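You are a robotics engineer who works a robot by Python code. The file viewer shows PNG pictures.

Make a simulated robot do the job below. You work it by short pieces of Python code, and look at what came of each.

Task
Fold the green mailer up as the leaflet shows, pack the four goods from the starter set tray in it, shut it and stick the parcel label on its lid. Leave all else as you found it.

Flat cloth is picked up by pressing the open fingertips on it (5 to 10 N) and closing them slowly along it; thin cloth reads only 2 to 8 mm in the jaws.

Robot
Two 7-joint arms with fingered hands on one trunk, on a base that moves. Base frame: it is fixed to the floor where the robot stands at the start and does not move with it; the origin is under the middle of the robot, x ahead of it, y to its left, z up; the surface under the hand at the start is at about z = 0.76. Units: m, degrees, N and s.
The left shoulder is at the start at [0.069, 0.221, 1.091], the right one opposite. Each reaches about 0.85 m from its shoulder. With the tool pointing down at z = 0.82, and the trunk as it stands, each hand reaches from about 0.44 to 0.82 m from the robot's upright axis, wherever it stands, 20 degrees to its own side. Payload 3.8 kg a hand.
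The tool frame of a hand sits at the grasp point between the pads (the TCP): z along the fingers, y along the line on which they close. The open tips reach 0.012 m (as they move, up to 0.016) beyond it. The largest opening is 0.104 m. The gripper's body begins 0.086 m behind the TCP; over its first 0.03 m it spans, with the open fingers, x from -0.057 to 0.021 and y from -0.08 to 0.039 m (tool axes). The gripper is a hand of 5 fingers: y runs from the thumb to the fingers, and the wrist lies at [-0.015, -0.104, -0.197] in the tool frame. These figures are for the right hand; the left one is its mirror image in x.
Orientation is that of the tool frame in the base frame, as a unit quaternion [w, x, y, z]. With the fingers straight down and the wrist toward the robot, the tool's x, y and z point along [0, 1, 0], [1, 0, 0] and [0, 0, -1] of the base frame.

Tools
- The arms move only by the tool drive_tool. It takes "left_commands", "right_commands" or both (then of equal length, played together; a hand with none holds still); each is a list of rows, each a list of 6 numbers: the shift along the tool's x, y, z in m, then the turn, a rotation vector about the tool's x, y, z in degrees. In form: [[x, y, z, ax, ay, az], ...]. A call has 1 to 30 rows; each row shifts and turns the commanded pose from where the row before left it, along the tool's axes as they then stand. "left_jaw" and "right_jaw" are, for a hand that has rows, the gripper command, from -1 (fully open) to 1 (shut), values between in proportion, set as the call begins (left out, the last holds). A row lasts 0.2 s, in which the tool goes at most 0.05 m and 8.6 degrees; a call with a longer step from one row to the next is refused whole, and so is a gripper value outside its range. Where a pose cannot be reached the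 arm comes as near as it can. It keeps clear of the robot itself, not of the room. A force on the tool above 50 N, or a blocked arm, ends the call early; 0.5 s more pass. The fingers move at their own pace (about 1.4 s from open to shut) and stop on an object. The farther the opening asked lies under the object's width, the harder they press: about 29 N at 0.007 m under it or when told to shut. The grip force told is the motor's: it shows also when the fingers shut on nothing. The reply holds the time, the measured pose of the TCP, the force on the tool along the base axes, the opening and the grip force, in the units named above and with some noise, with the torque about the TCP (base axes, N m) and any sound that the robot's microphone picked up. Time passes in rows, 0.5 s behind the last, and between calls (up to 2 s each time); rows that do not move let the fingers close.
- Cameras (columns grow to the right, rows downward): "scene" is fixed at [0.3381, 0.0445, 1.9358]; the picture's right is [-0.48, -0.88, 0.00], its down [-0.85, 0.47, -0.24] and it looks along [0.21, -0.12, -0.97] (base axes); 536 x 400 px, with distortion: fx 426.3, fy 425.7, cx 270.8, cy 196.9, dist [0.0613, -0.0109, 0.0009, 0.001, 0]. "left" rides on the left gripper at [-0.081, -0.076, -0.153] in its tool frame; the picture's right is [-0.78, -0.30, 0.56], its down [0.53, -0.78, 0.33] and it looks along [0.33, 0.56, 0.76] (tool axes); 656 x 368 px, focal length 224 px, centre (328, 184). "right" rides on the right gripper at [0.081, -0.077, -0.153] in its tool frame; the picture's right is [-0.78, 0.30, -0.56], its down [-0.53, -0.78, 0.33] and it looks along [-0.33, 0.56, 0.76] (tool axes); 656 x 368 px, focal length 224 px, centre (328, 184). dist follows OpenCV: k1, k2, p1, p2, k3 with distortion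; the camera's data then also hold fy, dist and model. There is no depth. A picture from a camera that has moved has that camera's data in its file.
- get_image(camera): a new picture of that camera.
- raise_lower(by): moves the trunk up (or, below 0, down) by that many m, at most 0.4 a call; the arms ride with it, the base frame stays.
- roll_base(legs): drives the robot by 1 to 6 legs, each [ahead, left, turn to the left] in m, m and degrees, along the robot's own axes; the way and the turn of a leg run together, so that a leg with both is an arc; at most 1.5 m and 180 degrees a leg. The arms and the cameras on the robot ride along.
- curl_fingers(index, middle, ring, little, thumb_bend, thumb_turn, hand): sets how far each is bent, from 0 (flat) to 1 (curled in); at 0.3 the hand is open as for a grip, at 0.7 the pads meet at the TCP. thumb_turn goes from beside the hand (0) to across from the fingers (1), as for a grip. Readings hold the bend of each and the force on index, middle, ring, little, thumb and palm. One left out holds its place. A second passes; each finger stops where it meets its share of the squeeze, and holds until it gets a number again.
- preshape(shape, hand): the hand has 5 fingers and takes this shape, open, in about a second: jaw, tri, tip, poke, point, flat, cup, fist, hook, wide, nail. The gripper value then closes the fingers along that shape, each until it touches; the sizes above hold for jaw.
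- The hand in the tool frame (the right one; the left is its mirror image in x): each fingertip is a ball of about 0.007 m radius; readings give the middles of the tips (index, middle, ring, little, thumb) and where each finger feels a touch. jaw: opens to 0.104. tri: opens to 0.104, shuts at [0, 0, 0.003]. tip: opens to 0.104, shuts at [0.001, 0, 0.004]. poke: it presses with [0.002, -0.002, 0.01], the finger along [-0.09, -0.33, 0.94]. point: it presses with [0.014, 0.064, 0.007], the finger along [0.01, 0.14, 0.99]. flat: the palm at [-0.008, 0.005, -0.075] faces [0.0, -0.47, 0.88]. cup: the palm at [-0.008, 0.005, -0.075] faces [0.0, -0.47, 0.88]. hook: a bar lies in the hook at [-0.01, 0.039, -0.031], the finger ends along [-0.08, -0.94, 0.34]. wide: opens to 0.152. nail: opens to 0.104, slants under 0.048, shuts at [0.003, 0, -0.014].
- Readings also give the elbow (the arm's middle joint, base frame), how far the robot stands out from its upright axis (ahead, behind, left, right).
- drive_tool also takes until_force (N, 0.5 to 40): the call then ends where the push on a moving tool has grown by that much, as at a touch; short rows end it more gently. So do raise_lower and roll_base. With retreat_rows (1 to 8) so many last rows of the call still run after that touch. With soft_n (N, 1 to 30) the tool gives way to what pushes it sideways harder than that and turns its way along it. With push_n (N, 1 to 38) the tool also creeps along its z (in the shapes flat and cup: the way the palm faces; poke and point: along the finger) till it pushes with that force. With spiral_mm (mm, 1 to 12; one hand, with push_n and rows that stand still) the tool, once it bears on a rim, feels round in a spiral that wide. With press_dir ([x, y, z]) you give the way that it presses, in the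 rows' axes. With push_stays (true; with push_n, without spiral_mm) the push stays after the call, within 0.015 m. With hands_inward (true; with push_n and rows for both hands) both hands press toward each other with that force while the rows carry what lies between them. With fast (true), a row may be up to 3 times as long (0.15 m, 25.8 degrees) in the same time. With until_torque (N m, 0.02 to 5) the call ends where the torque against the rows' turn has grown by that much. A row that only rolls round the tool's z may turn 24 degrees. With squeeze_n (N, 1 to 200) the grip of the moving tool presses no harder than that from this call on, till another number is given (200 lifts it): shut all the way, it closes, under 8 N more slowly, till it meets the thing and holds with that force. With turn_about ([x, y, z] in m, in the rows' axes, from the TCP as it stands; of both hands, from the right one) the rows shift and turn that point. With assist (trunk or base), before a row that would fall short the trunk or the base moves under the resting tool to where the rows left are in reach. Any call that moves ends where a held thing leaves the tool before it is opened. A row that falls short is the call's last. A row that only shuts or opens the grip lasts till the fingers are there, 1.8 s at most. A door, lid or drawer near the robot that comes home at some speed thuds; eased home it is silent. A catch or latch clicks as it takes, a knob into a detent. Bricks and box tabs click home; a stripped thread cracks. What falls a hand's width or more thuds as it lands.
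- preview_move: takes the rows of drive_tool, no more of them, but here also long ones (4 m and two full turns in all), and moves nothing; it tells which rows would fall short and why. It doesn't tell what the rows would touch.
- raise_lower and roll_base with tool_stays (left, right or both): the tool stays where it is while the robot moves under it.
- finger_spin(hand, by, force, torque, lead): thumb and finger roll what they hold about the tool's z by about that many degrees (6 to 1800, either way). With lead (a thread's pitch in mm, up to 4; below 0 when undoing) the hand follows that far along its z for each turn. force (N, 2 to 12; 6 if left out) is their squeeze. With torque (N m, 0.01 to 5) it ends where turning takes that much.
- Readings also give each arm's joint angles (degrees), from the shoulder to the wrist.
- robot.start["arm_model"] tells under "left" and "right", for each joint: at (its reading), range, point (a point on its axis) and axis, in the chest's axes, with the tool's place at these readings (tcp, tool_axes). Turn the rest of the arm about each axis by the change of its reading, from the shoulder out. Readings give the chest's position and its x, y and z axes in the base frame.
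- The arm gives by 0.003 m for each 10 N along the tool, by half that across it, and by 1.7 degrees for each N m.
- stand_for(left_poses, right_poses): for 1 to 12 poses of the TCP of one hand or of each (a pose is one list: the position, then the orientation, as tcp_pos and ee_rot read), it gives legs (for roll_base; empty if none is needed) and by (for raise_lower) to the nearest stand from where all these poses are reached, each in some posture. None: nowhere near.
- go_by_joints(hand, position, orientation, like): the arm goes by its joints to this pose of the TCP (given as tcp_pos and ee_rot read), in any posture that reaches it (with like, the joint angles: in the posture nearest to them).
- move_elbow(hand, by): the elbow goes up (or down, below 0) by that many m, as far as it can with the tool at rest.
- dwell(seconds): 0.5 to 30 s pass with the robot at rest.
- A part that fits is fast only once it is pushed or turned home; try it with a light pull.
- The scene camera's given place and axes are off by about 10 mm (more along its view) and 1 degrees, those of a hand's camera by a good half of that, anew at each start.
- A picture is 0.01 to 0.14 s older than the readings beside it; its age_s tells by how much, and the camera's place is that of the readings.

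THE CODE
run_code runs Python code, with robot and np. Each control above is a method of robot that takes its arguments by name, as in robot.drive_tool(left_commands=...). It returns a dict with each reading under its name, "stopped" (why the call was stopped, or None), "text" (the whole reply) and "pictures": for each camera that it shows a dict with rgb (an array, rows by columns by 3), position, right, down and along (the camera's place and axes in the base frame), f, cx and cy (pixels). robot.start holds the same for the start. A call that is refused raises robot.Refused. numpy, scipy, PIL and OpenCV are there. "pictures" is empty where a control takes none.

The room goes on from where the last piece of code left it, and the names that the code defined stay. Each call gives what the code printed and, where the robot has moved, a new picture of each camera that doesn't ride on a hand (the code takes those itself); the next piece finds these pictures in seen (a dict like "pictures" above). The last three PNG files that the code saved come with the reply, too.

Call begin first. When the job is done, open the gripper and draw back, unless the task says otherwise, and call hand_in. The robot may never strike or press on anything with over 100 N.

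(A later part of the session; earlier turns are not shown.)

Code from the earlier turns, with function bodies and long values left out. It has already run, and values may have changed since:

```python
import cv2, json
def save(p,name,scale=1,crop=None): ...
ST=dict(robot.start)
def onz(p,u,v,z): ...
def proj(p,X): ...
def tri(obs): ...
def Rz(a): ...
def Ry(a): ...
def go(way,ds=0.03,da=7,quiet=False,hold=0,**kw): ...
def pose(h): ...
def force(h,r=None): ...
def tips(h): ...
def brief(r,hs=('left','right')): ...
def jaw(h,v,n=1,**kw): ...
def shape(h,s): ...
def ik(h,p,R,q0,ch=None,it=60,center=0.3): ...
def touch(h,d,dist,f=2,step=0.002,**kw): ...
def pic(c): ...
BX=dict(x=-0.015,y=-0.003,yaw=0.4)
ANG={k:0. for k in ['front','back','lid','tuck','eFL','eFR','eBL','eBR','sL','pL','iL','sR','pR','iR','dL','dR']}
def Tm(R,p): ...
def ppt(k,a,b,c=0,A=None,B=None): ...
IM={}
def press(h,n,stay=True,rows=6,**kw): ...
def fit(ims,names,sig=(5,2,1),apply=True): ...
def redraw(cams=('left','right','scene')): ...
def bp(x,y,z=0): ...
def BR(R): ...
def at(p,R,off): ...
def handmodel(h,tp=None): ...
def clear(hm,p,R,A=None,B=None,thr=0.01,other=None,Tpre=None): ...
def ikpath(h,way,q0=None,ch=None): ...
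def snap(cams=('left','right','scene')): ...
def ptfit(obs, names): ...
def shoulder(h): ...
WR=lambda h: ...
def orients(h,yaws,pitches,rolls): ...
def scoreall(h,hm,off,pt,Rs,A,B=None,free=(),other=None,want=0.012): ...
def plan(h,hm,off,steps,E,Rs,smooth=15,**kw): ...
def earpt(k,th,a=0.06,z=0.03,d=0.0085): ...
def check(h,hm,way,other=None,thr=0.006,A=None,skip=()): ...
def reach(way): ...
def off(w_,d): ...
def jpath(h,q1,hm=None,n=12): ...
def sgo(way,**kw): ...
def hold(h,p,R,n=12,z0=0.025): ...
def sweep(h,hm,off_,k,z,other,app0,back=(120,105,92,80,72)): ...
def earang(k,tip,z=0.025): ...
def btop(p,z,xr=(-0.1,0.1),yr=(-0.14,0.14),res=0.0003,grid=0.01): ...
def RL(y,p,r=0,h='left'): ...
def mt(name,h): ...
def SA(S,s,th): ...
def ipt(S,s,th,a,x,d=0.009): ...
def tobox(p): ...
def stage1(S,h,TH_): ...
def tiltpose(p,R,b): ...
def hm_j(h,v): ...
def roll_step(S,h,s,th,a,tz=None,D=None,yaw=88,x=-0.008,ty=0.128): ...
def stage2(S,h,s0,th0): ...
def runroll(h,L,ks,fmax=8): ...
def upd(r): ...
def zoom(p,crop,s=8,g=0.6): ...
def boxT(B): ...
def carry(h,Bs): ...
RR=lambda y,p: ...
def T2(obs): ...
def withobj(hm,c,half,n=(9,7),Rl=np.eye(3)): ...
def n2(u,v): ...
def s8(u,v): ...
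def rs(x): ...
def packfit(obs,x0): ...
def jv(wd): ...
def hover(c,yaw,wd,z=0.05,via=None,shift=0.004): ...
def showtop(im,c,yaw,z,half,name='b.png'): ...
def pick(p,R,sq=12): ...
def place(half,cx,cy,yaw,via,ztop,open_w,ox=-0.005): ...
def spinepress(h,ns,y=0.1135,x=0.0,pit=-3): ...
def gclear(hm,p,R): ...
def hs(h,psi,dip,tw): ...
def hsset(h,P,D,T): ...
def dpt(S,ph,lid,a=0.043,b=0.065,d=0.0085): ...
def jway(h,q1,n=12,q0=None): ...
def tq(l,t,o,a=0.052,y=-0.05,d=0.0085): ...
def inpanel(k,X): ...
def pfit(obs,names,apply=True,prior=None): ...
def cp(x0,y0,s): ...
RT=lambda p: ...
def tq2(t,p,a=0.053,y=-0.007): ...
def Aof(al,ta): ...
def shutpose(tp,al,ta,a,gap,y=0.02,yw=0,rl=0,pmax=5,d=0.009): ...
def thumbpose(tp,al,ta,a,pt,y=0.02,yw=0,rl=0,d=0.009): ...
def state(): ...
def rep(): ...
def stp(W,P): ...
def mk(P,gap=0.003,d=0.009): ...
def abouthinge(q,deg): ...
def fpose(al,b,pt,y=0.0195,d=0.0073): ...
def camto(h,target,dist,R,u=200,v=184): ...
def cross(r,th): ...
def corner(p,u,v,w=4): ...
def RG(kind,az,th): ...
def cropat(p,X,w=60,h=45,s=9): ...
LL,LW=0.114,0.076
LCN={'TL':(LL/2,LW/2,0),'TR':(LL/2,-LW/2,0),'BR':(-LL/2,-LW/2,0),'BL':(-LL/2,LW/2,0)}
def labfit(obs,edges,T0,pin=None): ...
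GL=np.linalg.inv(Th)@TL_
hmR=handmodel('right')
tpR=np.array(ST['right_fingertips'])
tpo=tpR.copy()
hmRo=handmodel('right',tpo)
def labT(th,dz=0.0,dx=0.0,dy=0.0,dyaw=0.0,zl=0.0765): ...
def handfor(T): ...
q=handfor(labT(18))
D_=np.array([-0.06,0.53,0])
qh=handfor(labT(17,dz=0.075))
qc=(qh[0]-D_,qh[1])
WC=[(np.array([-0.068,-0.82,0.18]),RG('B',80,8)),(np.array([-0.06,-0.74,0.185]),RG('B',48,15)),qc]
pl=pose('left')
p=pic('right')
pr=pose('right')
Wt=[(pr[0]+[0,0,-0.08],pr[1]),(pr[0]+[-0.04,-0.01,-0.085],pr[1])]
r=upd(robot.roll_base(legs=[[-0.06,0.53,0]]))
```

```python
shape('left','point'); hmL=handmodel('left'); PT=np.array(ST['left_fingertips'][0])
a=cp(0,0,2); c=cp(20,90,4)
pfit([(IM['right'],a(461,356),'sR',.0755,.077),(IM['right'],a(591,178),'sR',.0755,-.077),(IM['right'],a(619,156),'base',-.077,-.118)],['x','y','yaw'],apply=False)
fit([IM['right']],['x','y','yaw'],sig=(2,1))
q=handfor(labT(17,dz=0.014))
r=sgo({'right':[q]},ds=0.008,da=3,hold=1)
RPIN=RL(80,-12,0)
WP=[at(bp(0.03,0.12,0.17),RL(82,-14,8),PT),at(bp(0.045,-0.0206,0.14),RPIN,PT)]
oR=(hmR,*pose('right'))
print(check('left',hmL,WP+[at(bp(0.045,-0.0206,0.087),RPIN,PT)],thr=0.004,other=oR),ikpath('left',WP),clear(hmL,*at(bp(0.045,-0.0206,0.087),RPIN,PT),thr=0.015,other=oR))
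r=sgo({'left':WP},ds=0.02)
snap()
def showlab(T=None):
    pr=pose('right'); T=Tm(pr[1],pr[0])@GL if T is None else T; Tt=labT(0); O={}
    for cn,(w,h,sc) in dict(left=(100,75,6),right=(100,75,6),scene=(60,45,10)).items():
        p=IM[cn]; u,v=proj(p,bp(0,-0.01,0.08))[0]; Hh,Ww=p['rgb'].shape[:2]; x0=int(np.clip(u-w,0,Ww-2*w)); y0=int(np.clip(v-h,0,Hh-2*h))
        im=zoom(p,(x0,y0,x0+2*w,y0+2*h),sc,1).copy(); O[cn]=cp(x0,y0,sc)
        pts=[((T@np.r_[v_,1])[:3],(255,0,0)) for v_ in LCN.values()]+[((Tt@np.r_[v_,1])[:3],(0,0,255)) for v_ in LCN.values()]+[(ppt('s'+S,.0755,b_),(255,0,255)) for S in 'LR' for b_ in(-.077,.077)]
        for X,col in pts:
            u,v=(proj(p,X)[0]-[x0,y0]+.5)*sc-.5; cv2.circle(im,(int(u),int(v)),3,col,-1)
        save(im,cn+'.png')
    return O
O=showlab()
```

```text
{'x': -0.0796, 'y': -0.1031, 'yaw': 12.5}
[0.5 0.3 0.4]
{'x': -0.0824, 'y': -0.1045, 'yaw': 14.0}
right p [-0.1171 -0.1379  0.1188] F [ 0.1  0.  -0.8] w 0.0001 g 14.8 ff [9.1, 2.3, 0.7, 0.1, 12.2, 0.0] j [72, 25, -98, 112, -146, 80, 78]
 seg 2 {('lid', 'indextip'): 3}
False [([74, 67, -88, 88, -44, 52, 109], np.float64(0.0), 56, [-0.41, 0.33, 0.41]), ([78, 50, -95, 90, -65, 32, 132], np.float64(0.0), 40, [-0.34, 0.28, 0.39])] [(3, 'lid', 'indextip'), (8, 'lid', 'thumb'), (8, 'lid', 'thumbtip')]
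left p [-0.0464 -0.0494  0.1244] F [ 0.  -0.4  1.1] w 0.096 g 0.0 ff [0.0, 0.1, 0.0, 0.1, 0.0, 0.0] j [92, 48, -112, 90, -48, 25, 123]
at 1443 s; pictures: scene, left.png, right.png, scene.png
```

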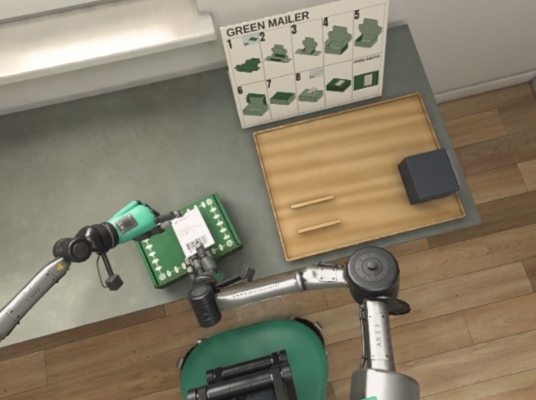

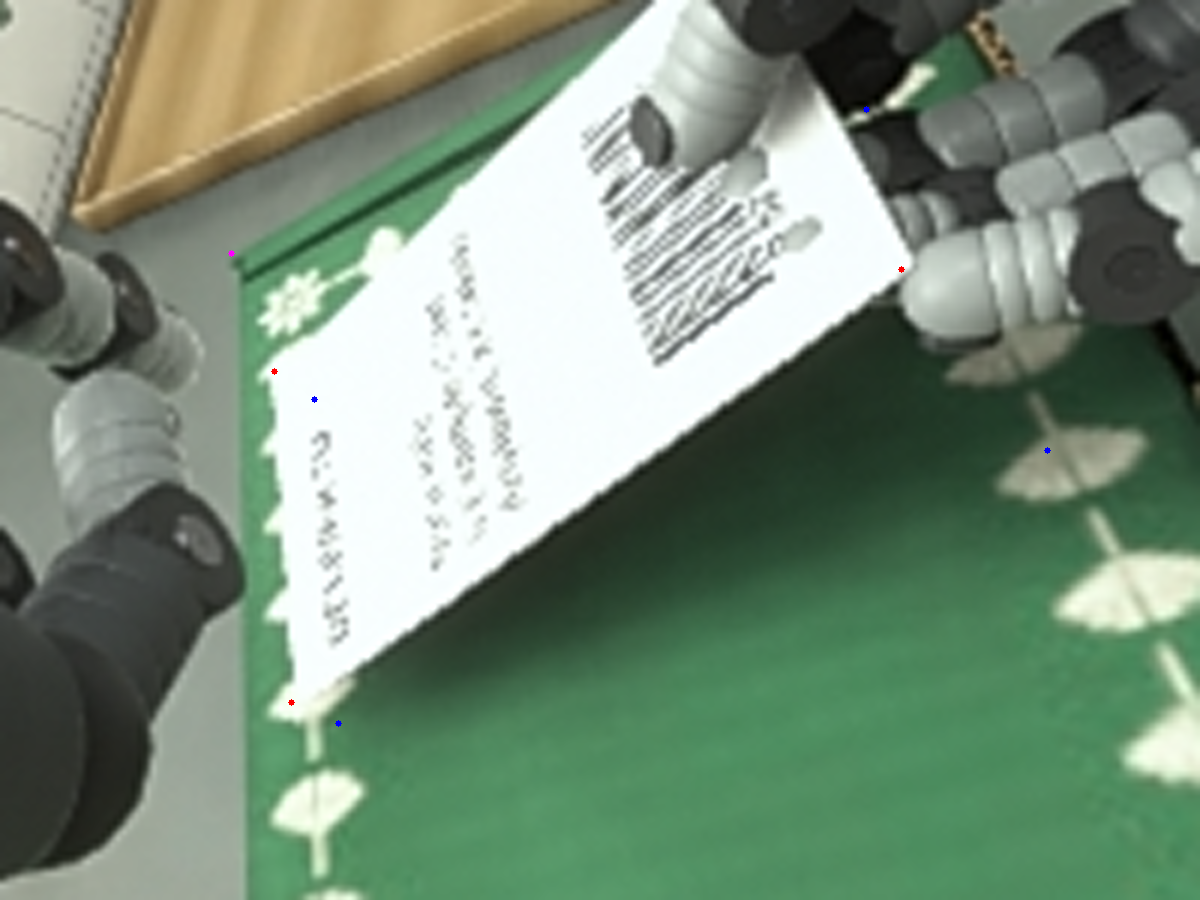

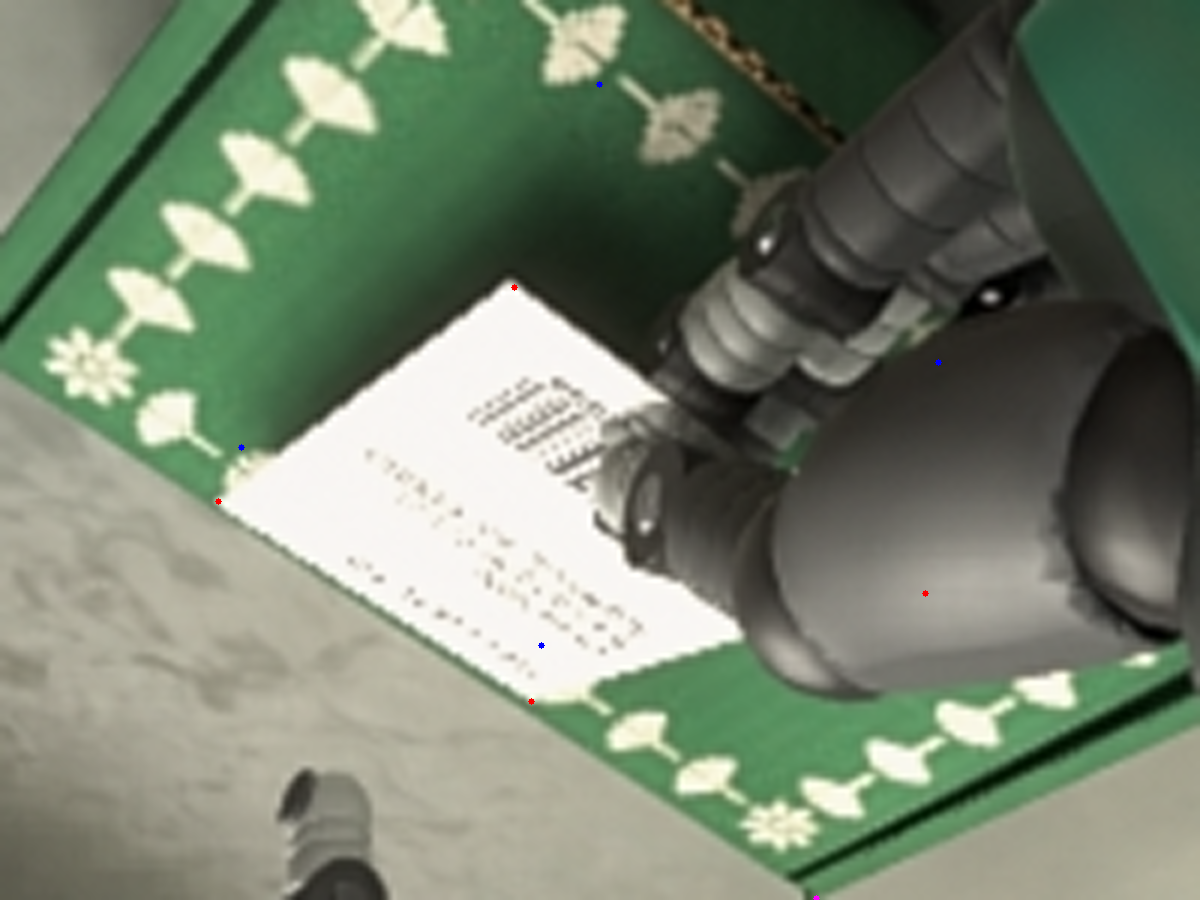

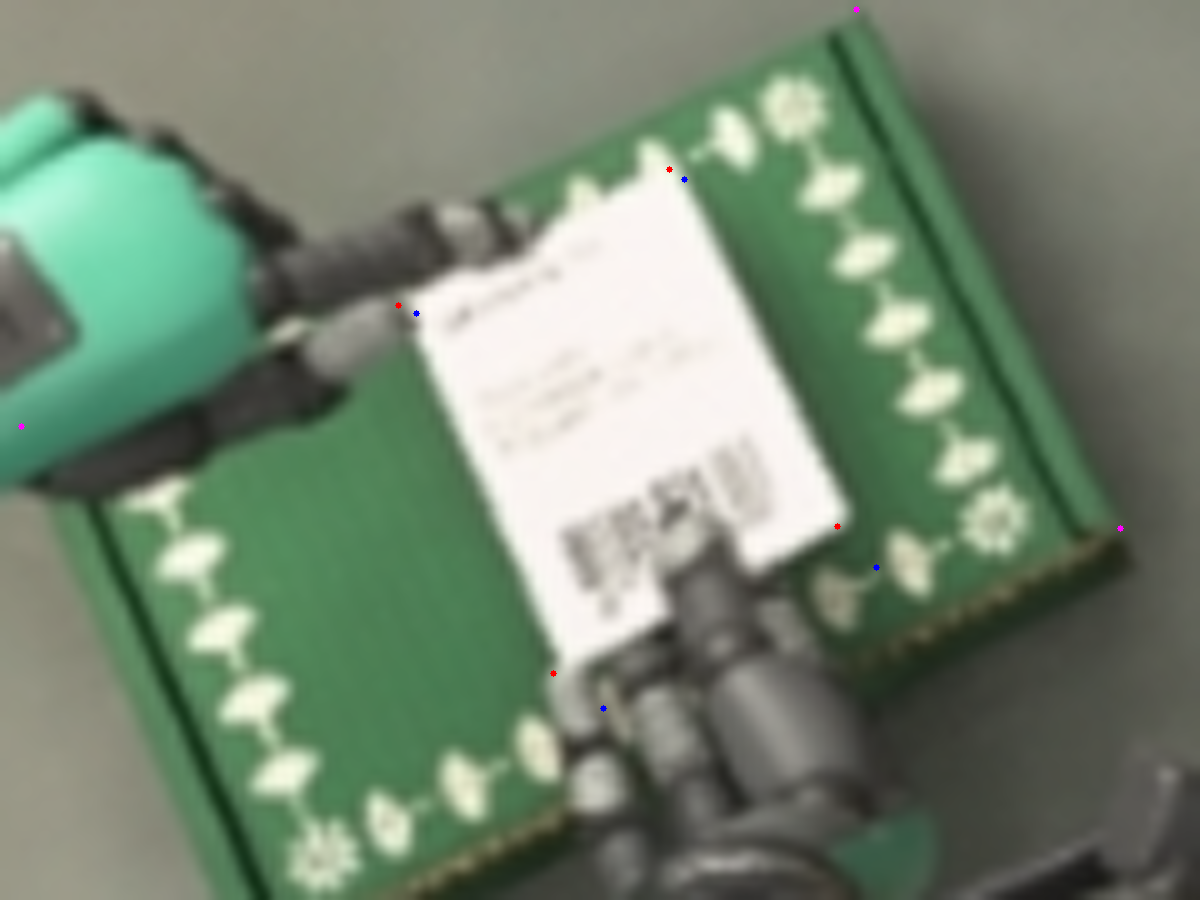

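```python
s,p,l=IM['scene'],IM['right'],IM['left']; cs,cr,cl=O['scene'],O['right'],O['left']
fBR=onz(s,*cs(795,107),0.077); fFR=onz(s,*cs(995,520),0.075); fFL=onz(s,*cs(322,858),0.075)
print('scene flowers',[tobox(x).round(4) for x in (fBR,fFR,fFL)])
cen=(fBR+fFL)/2; ey_=(fFL-fFR); yw=np.degrees(np.arctan2(-ey_[0],ey_[1])); ex_=fBR-fFR; print('scene centre',cen,yw,np.degrees(np.arctan2(ex_[1],ex_[0])))
print('scene walls',[tobox(onz(s,*cs(*u),0.078)).round(4) for u in ((862,8),(1128,522))])
pr=pose('right'); T=Tm(pr[1],pr[0])@GL
for k,uv in dict(TL=(410,305),BR=(853,517),BL=(563,672),TR=(678,165)).items():
    X=(T@np.r_[LCN[k],1])[:3]; Y=onz(s,*cs(*uv),X[2]); print(k,tobox(X).round(4),'scene rel lid centre',(Rz(-yw)@(Y-cen)).round(4))
gBR=onz(p,*cr(90,366),0.077); gBL=onz(p,*cr(781,826),0.077); print('right cam flowers',tobox(gBR).round(4),tobox(gBL).round(4))
print('left cam flower',tobox(onz(l,*cl(293,303),0.077)).round(4))
for k,o in dict(TL=[(l,cl(297,700)),(p,cr(531,701))],TR=[(l,cl(272,368)),(p,cr(220,500))]).items(): print(k,tobox(tri([(pp,*uv) for pp,uv in o])[0]).round(4))
```

```text
scene flowers [array([ 0.061 , -0.0924,  0.077 ]), array([-0.0599, -0.0906,  0.075 ]), array([-0.0574,  0.0952,  0.075 ])]
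scene centre [-0.081  -0.1027  0.076 ] 13.260727507015709 13.162805845254557
scene walls [array([ 0.0766, -0.1196,  0.078 ]), array([-0.0766, -0.1205,  0.078 ])]
TL [0.0576 0.0189 0.0895] scene rel lid centre [0.0544 0.0155 0.0135]
BR [-0.0513 -0.0573  0.123 ] scene rel lid centre [-0.0519 -0.0638  0.047 ]
BL [-0.0514  0.0187  0.123 ] scene rel lid centre [-0.0541  0.0144  0.047 ]
TR [ 0.0577 -0.0571  0.0895] scene rel lid centre [ 0.0567 -0.0602  0.0135]
right cam flowers [ 0.0607 -0.0908  0.077 ] [0.0627 0.0928 0.077 ]
left cam flower [ 0.0603 -0.0894  0.077 ]
TL [0.0568 0.0186 0.0896]
TR [ 0.0572 -0.0572  0.0901]
at 1443 s; pictures: none, as the robot has not moved
```

```python
c0=bp(0.001,0.0008); BX.update(x=c0[0],y=c0[1],yaw=13.3)
r=sgo({'right':[handfor(labT(17,dz=0.006))]},ds=0.003,hold=1,quiet=True)
r=sgo({'right':[handfor(labT(17,dz=0.0015))]},ds=0.0015,hold=2); print(ST['right_fingertips'])
RPIN=RL(80,-3,0); PT=np.array(ST['left_fingertips'][0])
r=sgo({'left':[at(bp(0.048,-0.0206,0.10),RPIN,PT)]},ds=0.008,hold=1)
snap(); O=showlab()
```

```text
right p [-0.1176 -0.1389  0.1067] F [-0.3  0.   0.5] w 0.0001 g 14.1 ff [9.1, 2.2, 0.7, 0.1, 12.1, 0.0] j [71, 24, -98, 110, -148, 80, 79]
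[[0.0047, 0.0031, 0.0039], [-0.0111, 0.0029, 0.0029], [-0.0275, 0.0024, -0.0001], [-0.0426, 0.0019, -0.0122], [0.0006, -0.0068, 0.0022]]
left p [-0.0412 -0.0481  0.0983] F [ 0.9 -0.6  0. ] w 0.096 g 0.1 ff [0.0, 0.0, 0.0, 0.0, 0.0, 0.0] j [94, 40, -119, 83, -52, 28, 129]
at 1447 s; pictures: scene, left.png, right.png, scene.png
```

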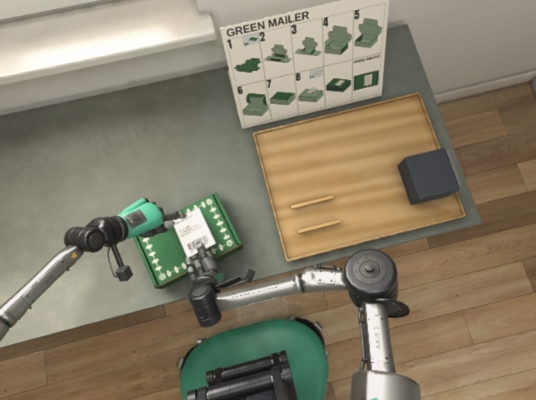

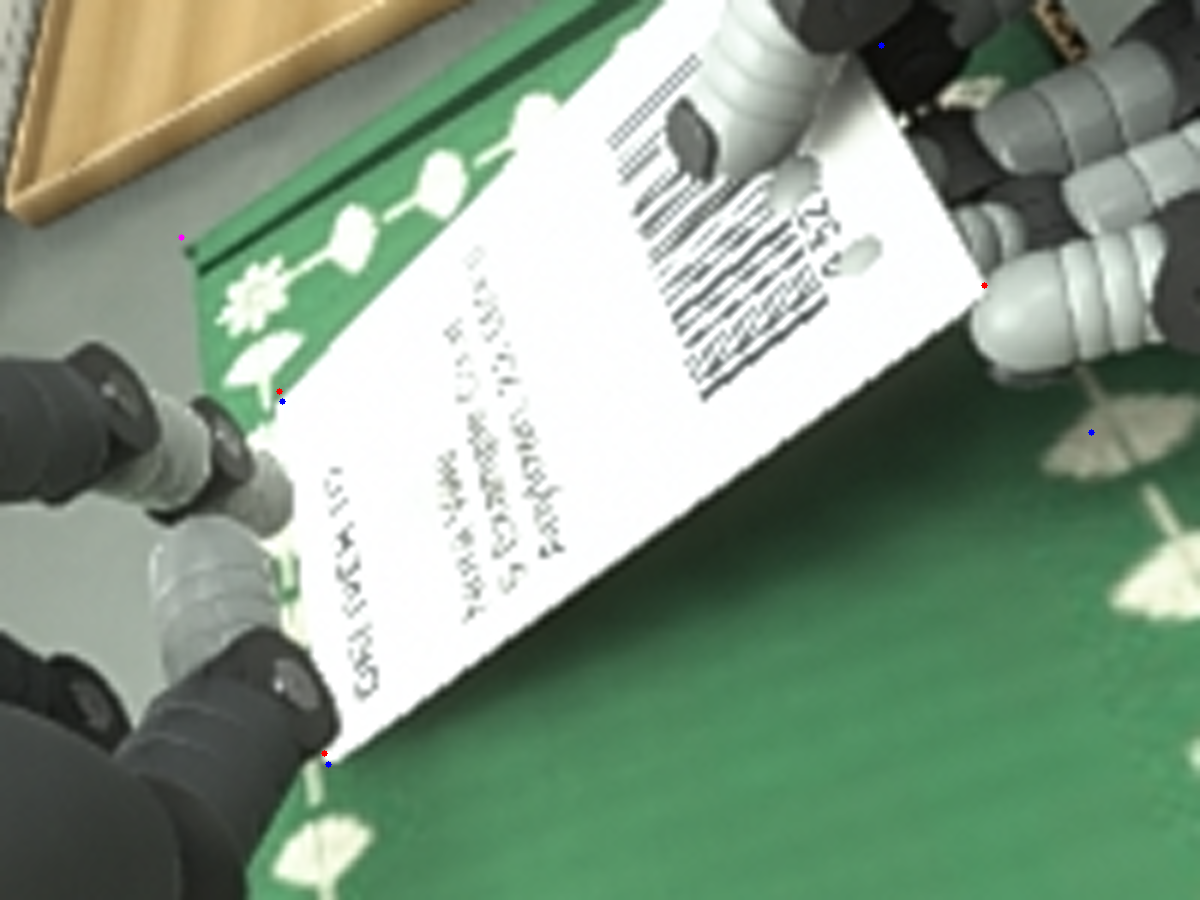

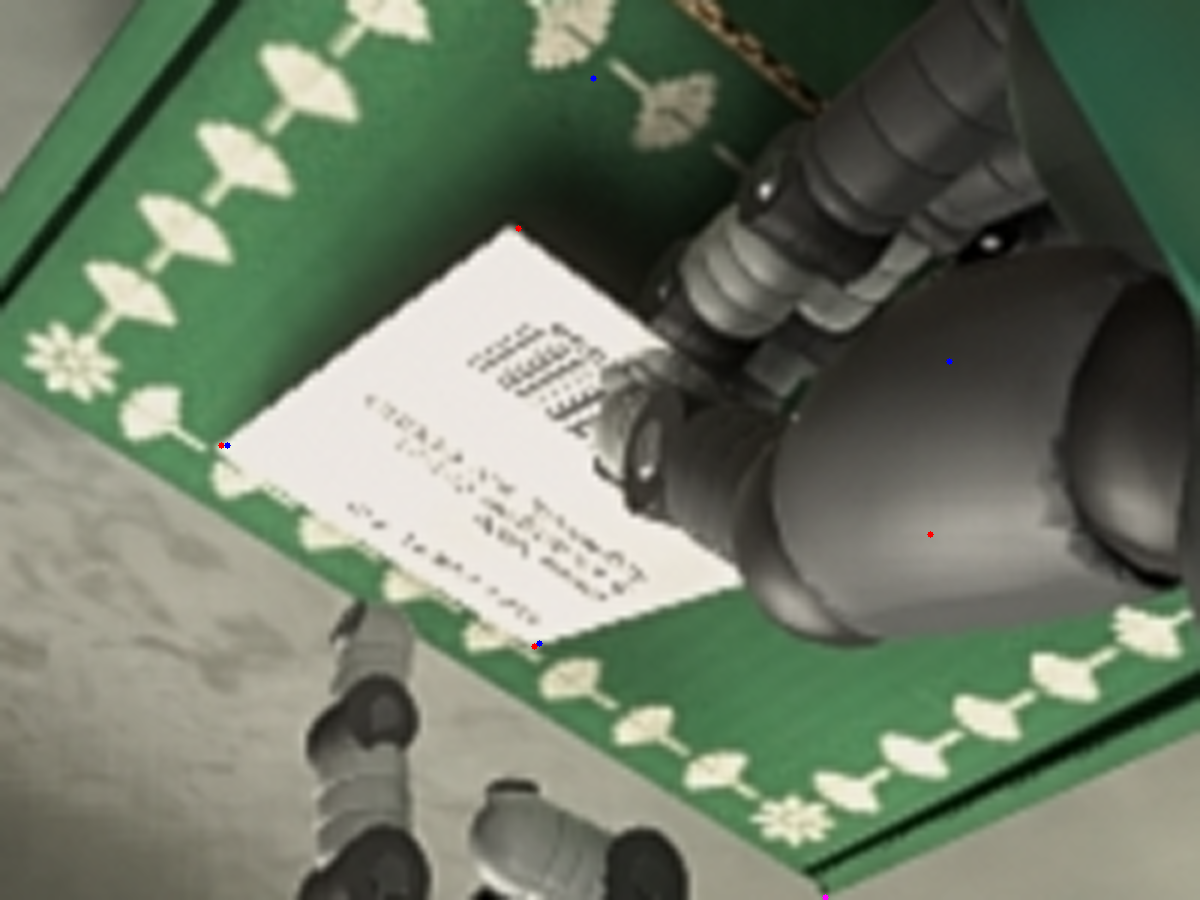

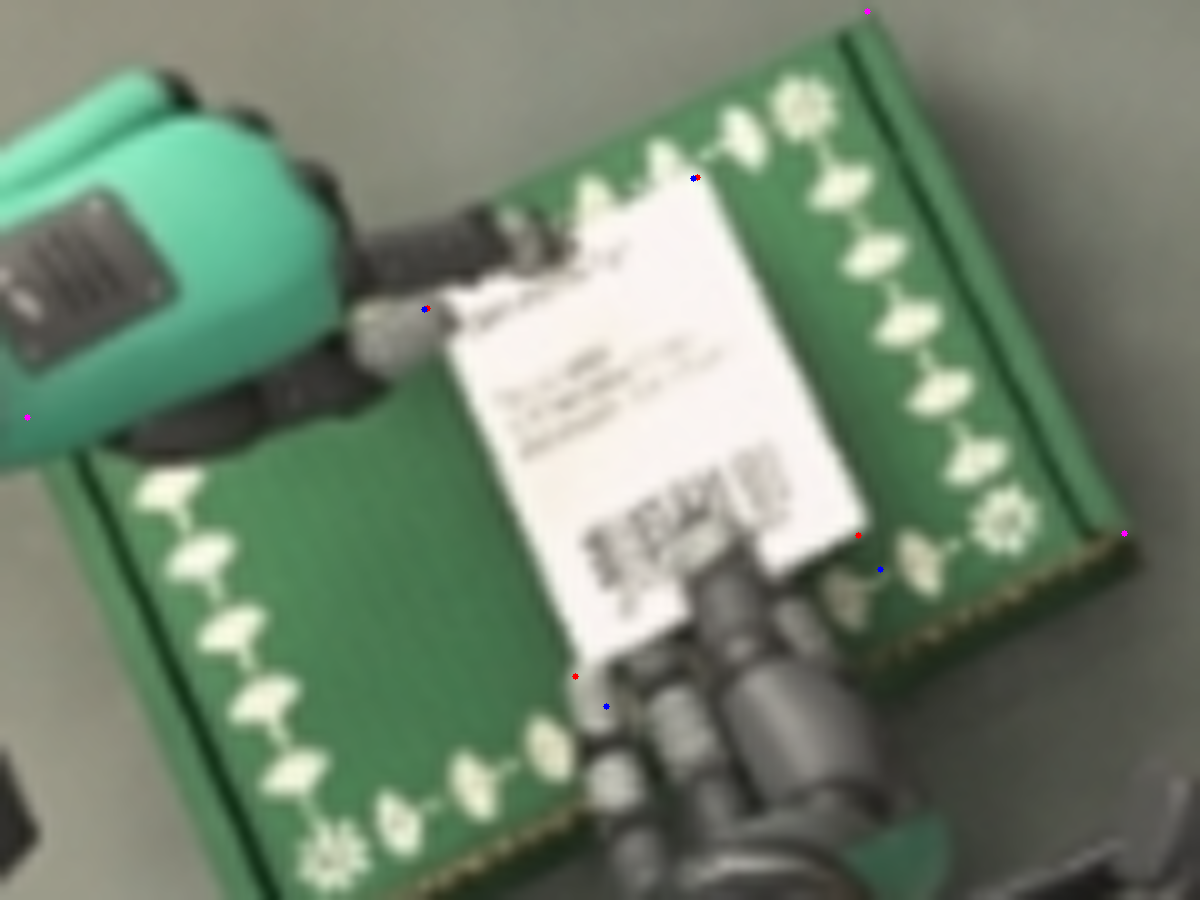

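```python
r=sgo({'left':[at(bp(0.044,-0.0206,0.096),RPIN,PT)]},ds=0.004,hold=1,quiet=True)
r=touch('left',[0,0,-1],0.014,1.2,0.001); print(r['stopped'],tobox(tips('left')[0]).round(4),ST['left_finger forces'],force('left').round(1))
r=upd(robot.dwell(seconds=0.5)); print(ST['left_finger forces'],force('left').round(1),force('right').round(1))
snap(); O=showlab()
```

```text
stopped in row 12 (left hand): the force on the tool changed by as much as was asked; the commanded pose now lies on the row's line, as far along as the tool got [ 0.0445 -0.0203  0.0865] [1.7, 0.1, 0.0, 0.1, 0.0, 0.0] [-0.1  0.5  1. ]
[1.5, 0.1, 0.1, 0.0, 0.1, 0.0] [-0.1 -0.8  1.7] [-0.2  0.7 -0.2]
at 1451 s; pictures: scene, left.png, right.png, scene.png
```

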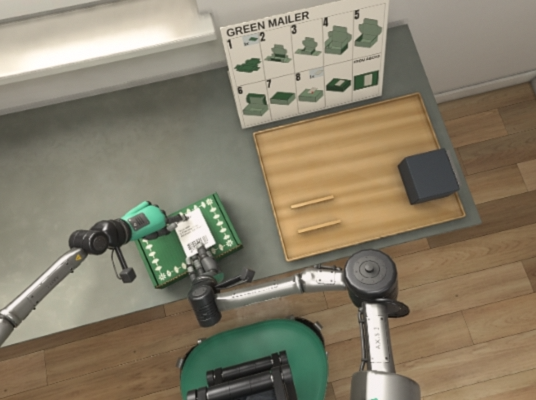

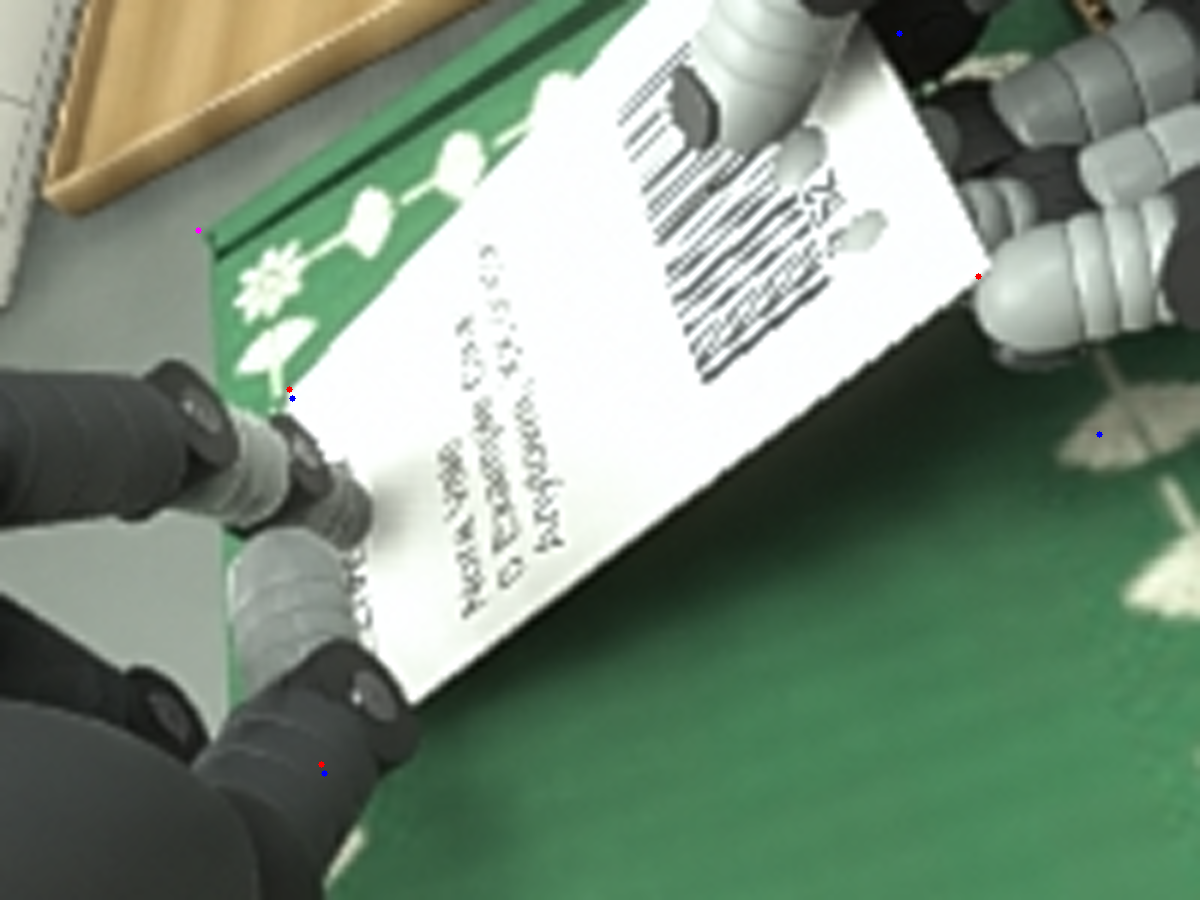

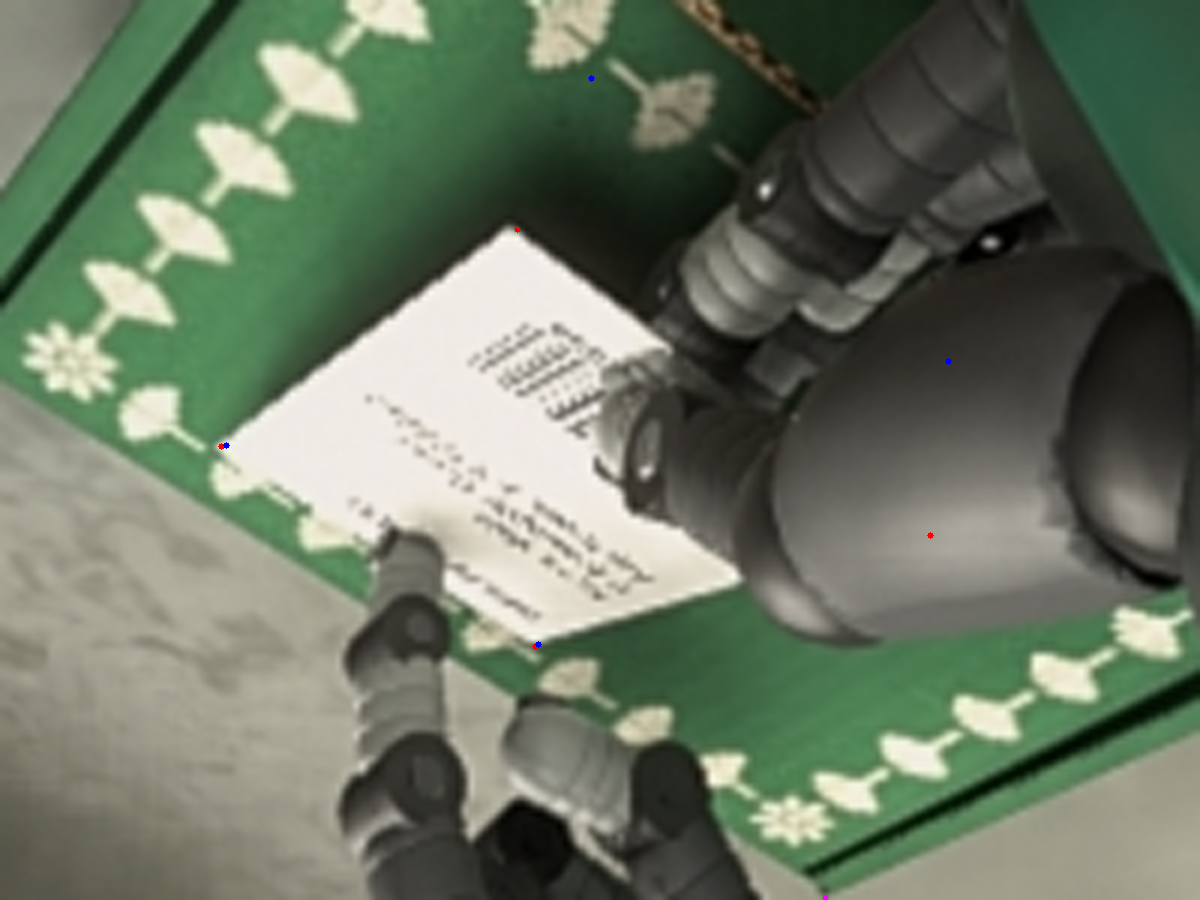

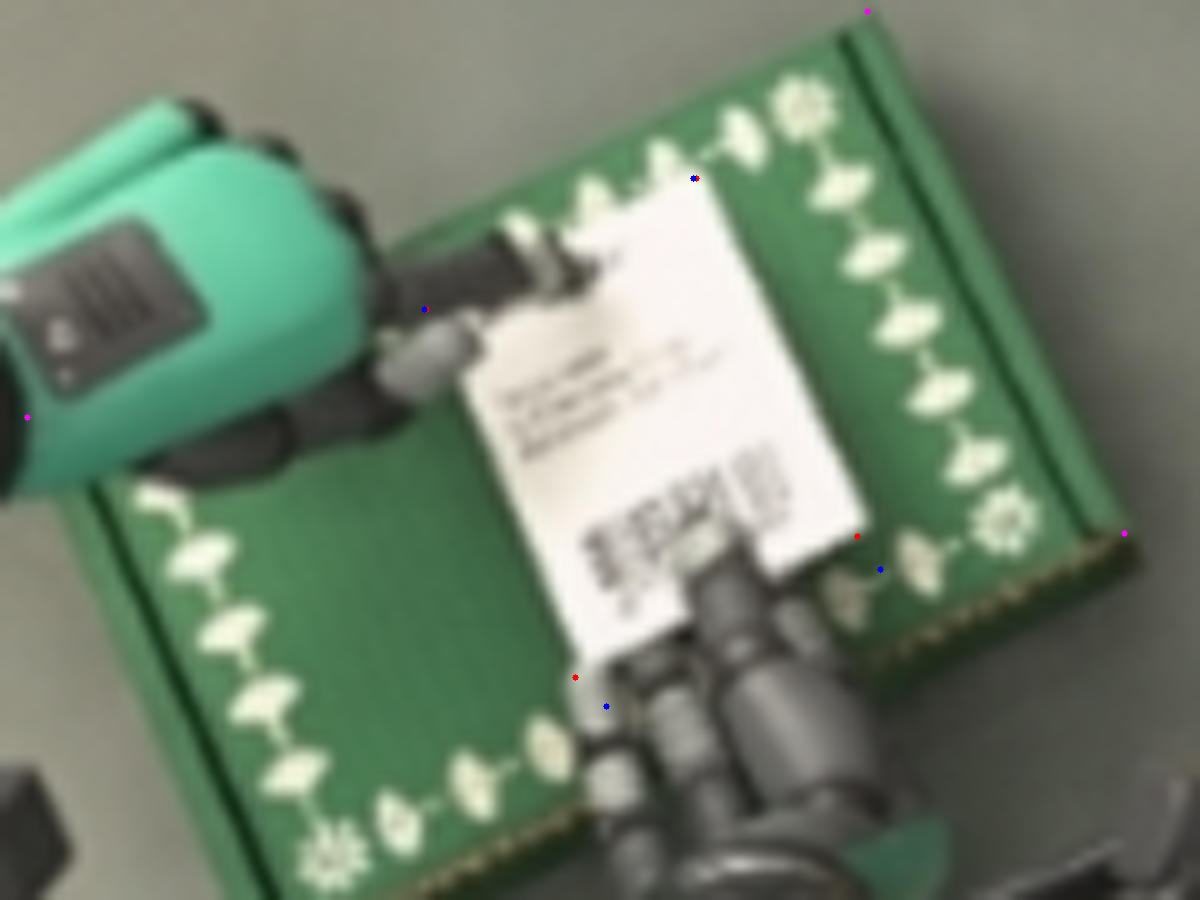

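```python
r=press('left',3,stay=True,rows=4); print(ST['left_finger forces'],tobox(tips('left')[0]).round(4))
r=jaw('right',jv(0.005),squeeze_n=200); brief(r,['right']); print(ST['right_fingertips'],clear(handmodel('right'),*pose('right'),thr=0.01))
snap(); O=showlab()
```

```text
[2.7, 0.1, 0.1, 0.0, 0.0, 0.1] [ 0.0444 -0.0204  0.0861]
right p [-0.1176 -0.1388  0.1068] F [0.2 0.9 1.1] w 0.002 g 0.2 ff [0.2, 1.5, 0.0, 0.1, 0.0, 0.0] j [70, 24, -99, 109, -148, 79, 79]
[[0.0029, 0.0081, 0.0045], [-0.0114, 0.0065, 0.0037], [-0.0267, 0.0066, -0.0003], [-0.0432, 0.0069, -0.013], [-0.0004, -0.0096, 0.0035]] []
at 1454 s; pictures: scene, left.png, right.png, scene.png
```

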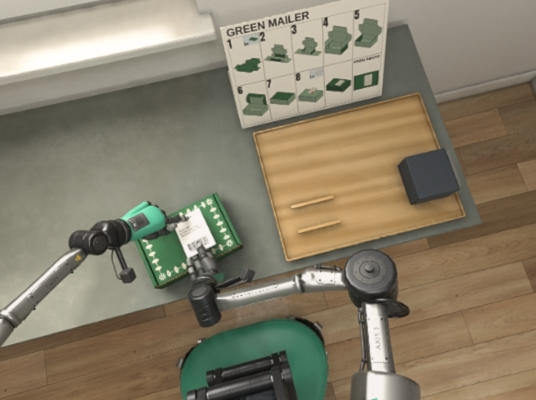

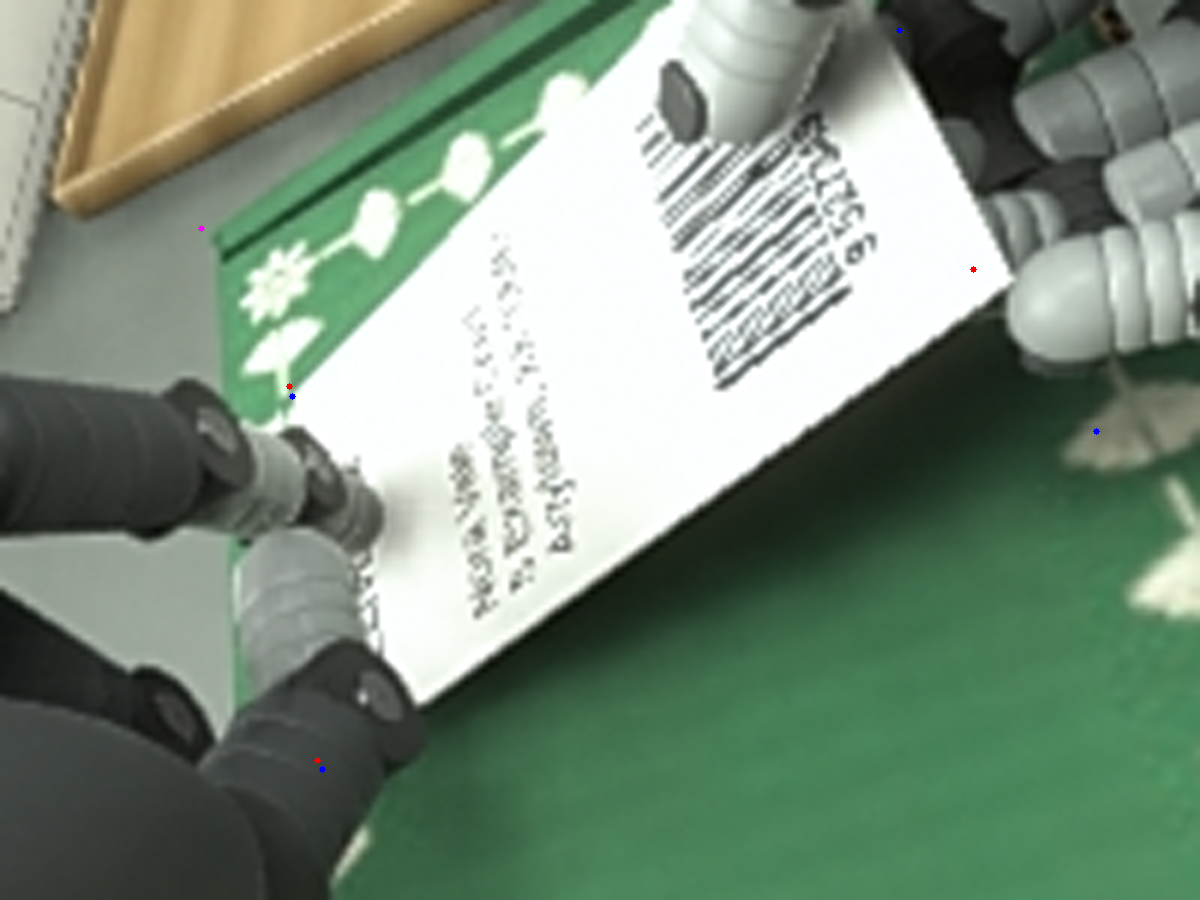

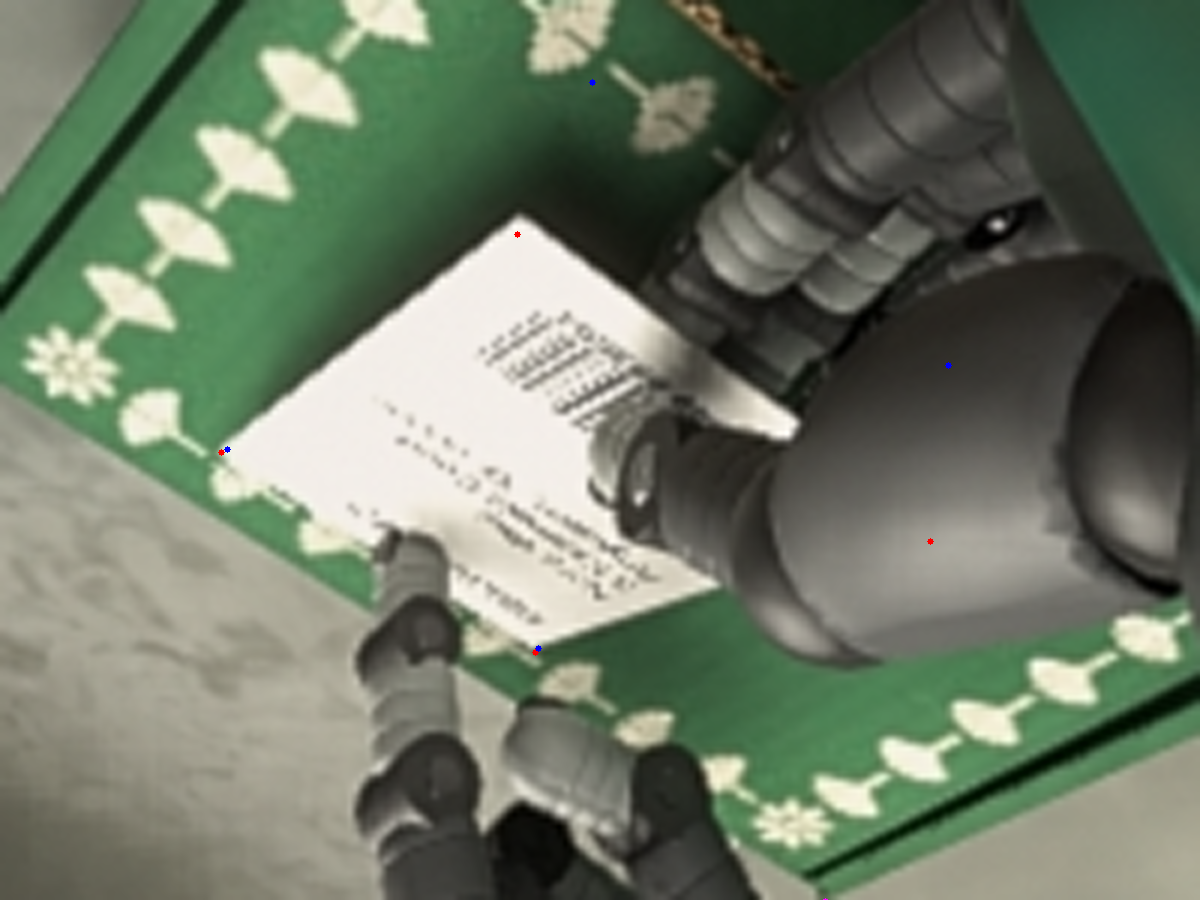

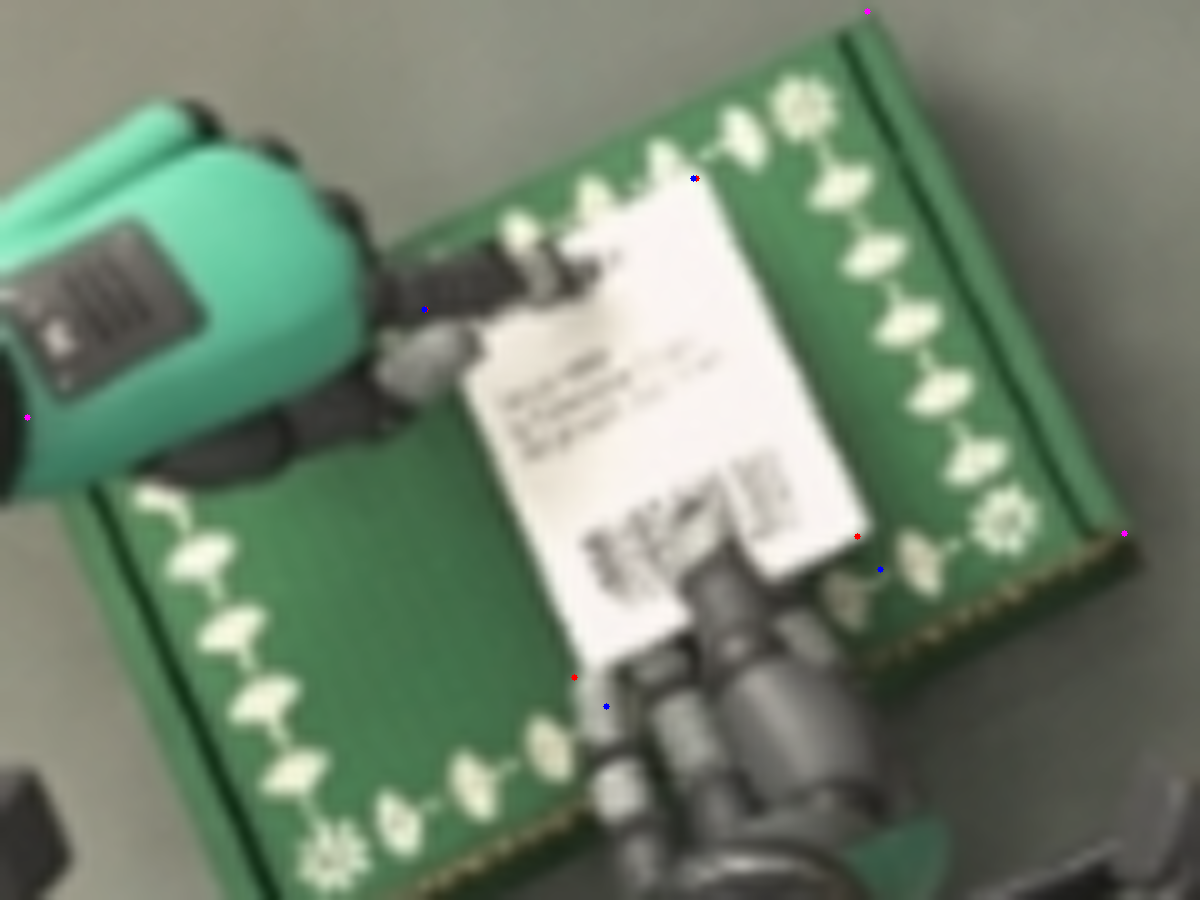

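```python
pr=pose('right'); hm_=handmodel('right')
W_=[off(pr,[-0.01,0,-0.003]),off(pr,[-0.02,0,-0.005]),off(pr,[-0.032,0,-0.003])]
print([clear(hm_,*q,thr=0.012)[:1] for q in W_]); assert reach({'right':W_})
for q in W_:
    r=go({'right':[q]},ds=0.002,quiet=True); print(ST['right_finger forces'],ST['left_finger forces'],force('right').round(1))
    if r['stopped']: break
snap(); O=showlab()
```

```text
[[(7, 'front', 'index')], [(5, 'front', 'index')], [(10, 'front', 'indextip')]]
[0.0, 4.8, 0.0, 0.0, 0.0, 0.0] [2.2, 0.0, 0.1, 0.1, 0.0, 0.0] [ 1.3 -0.2  4.4]
[0.4, 5.1, 0.0, 0.0, 0.0, 0.0] [1.8, 0.1, 0.0, 0.1, 0.1, 0.0] [ 0.4 -0.3  5.4]
[0.0, 0.0, 0.0, 0.0, 0.0, 0.1] [2.5, 0.0, 0.0, 0.0, 0.1, 0.0] [ 0.8  0.5 -0.3]
at 1459 s; pictures: scene, left.png, right.png, scene.png
```

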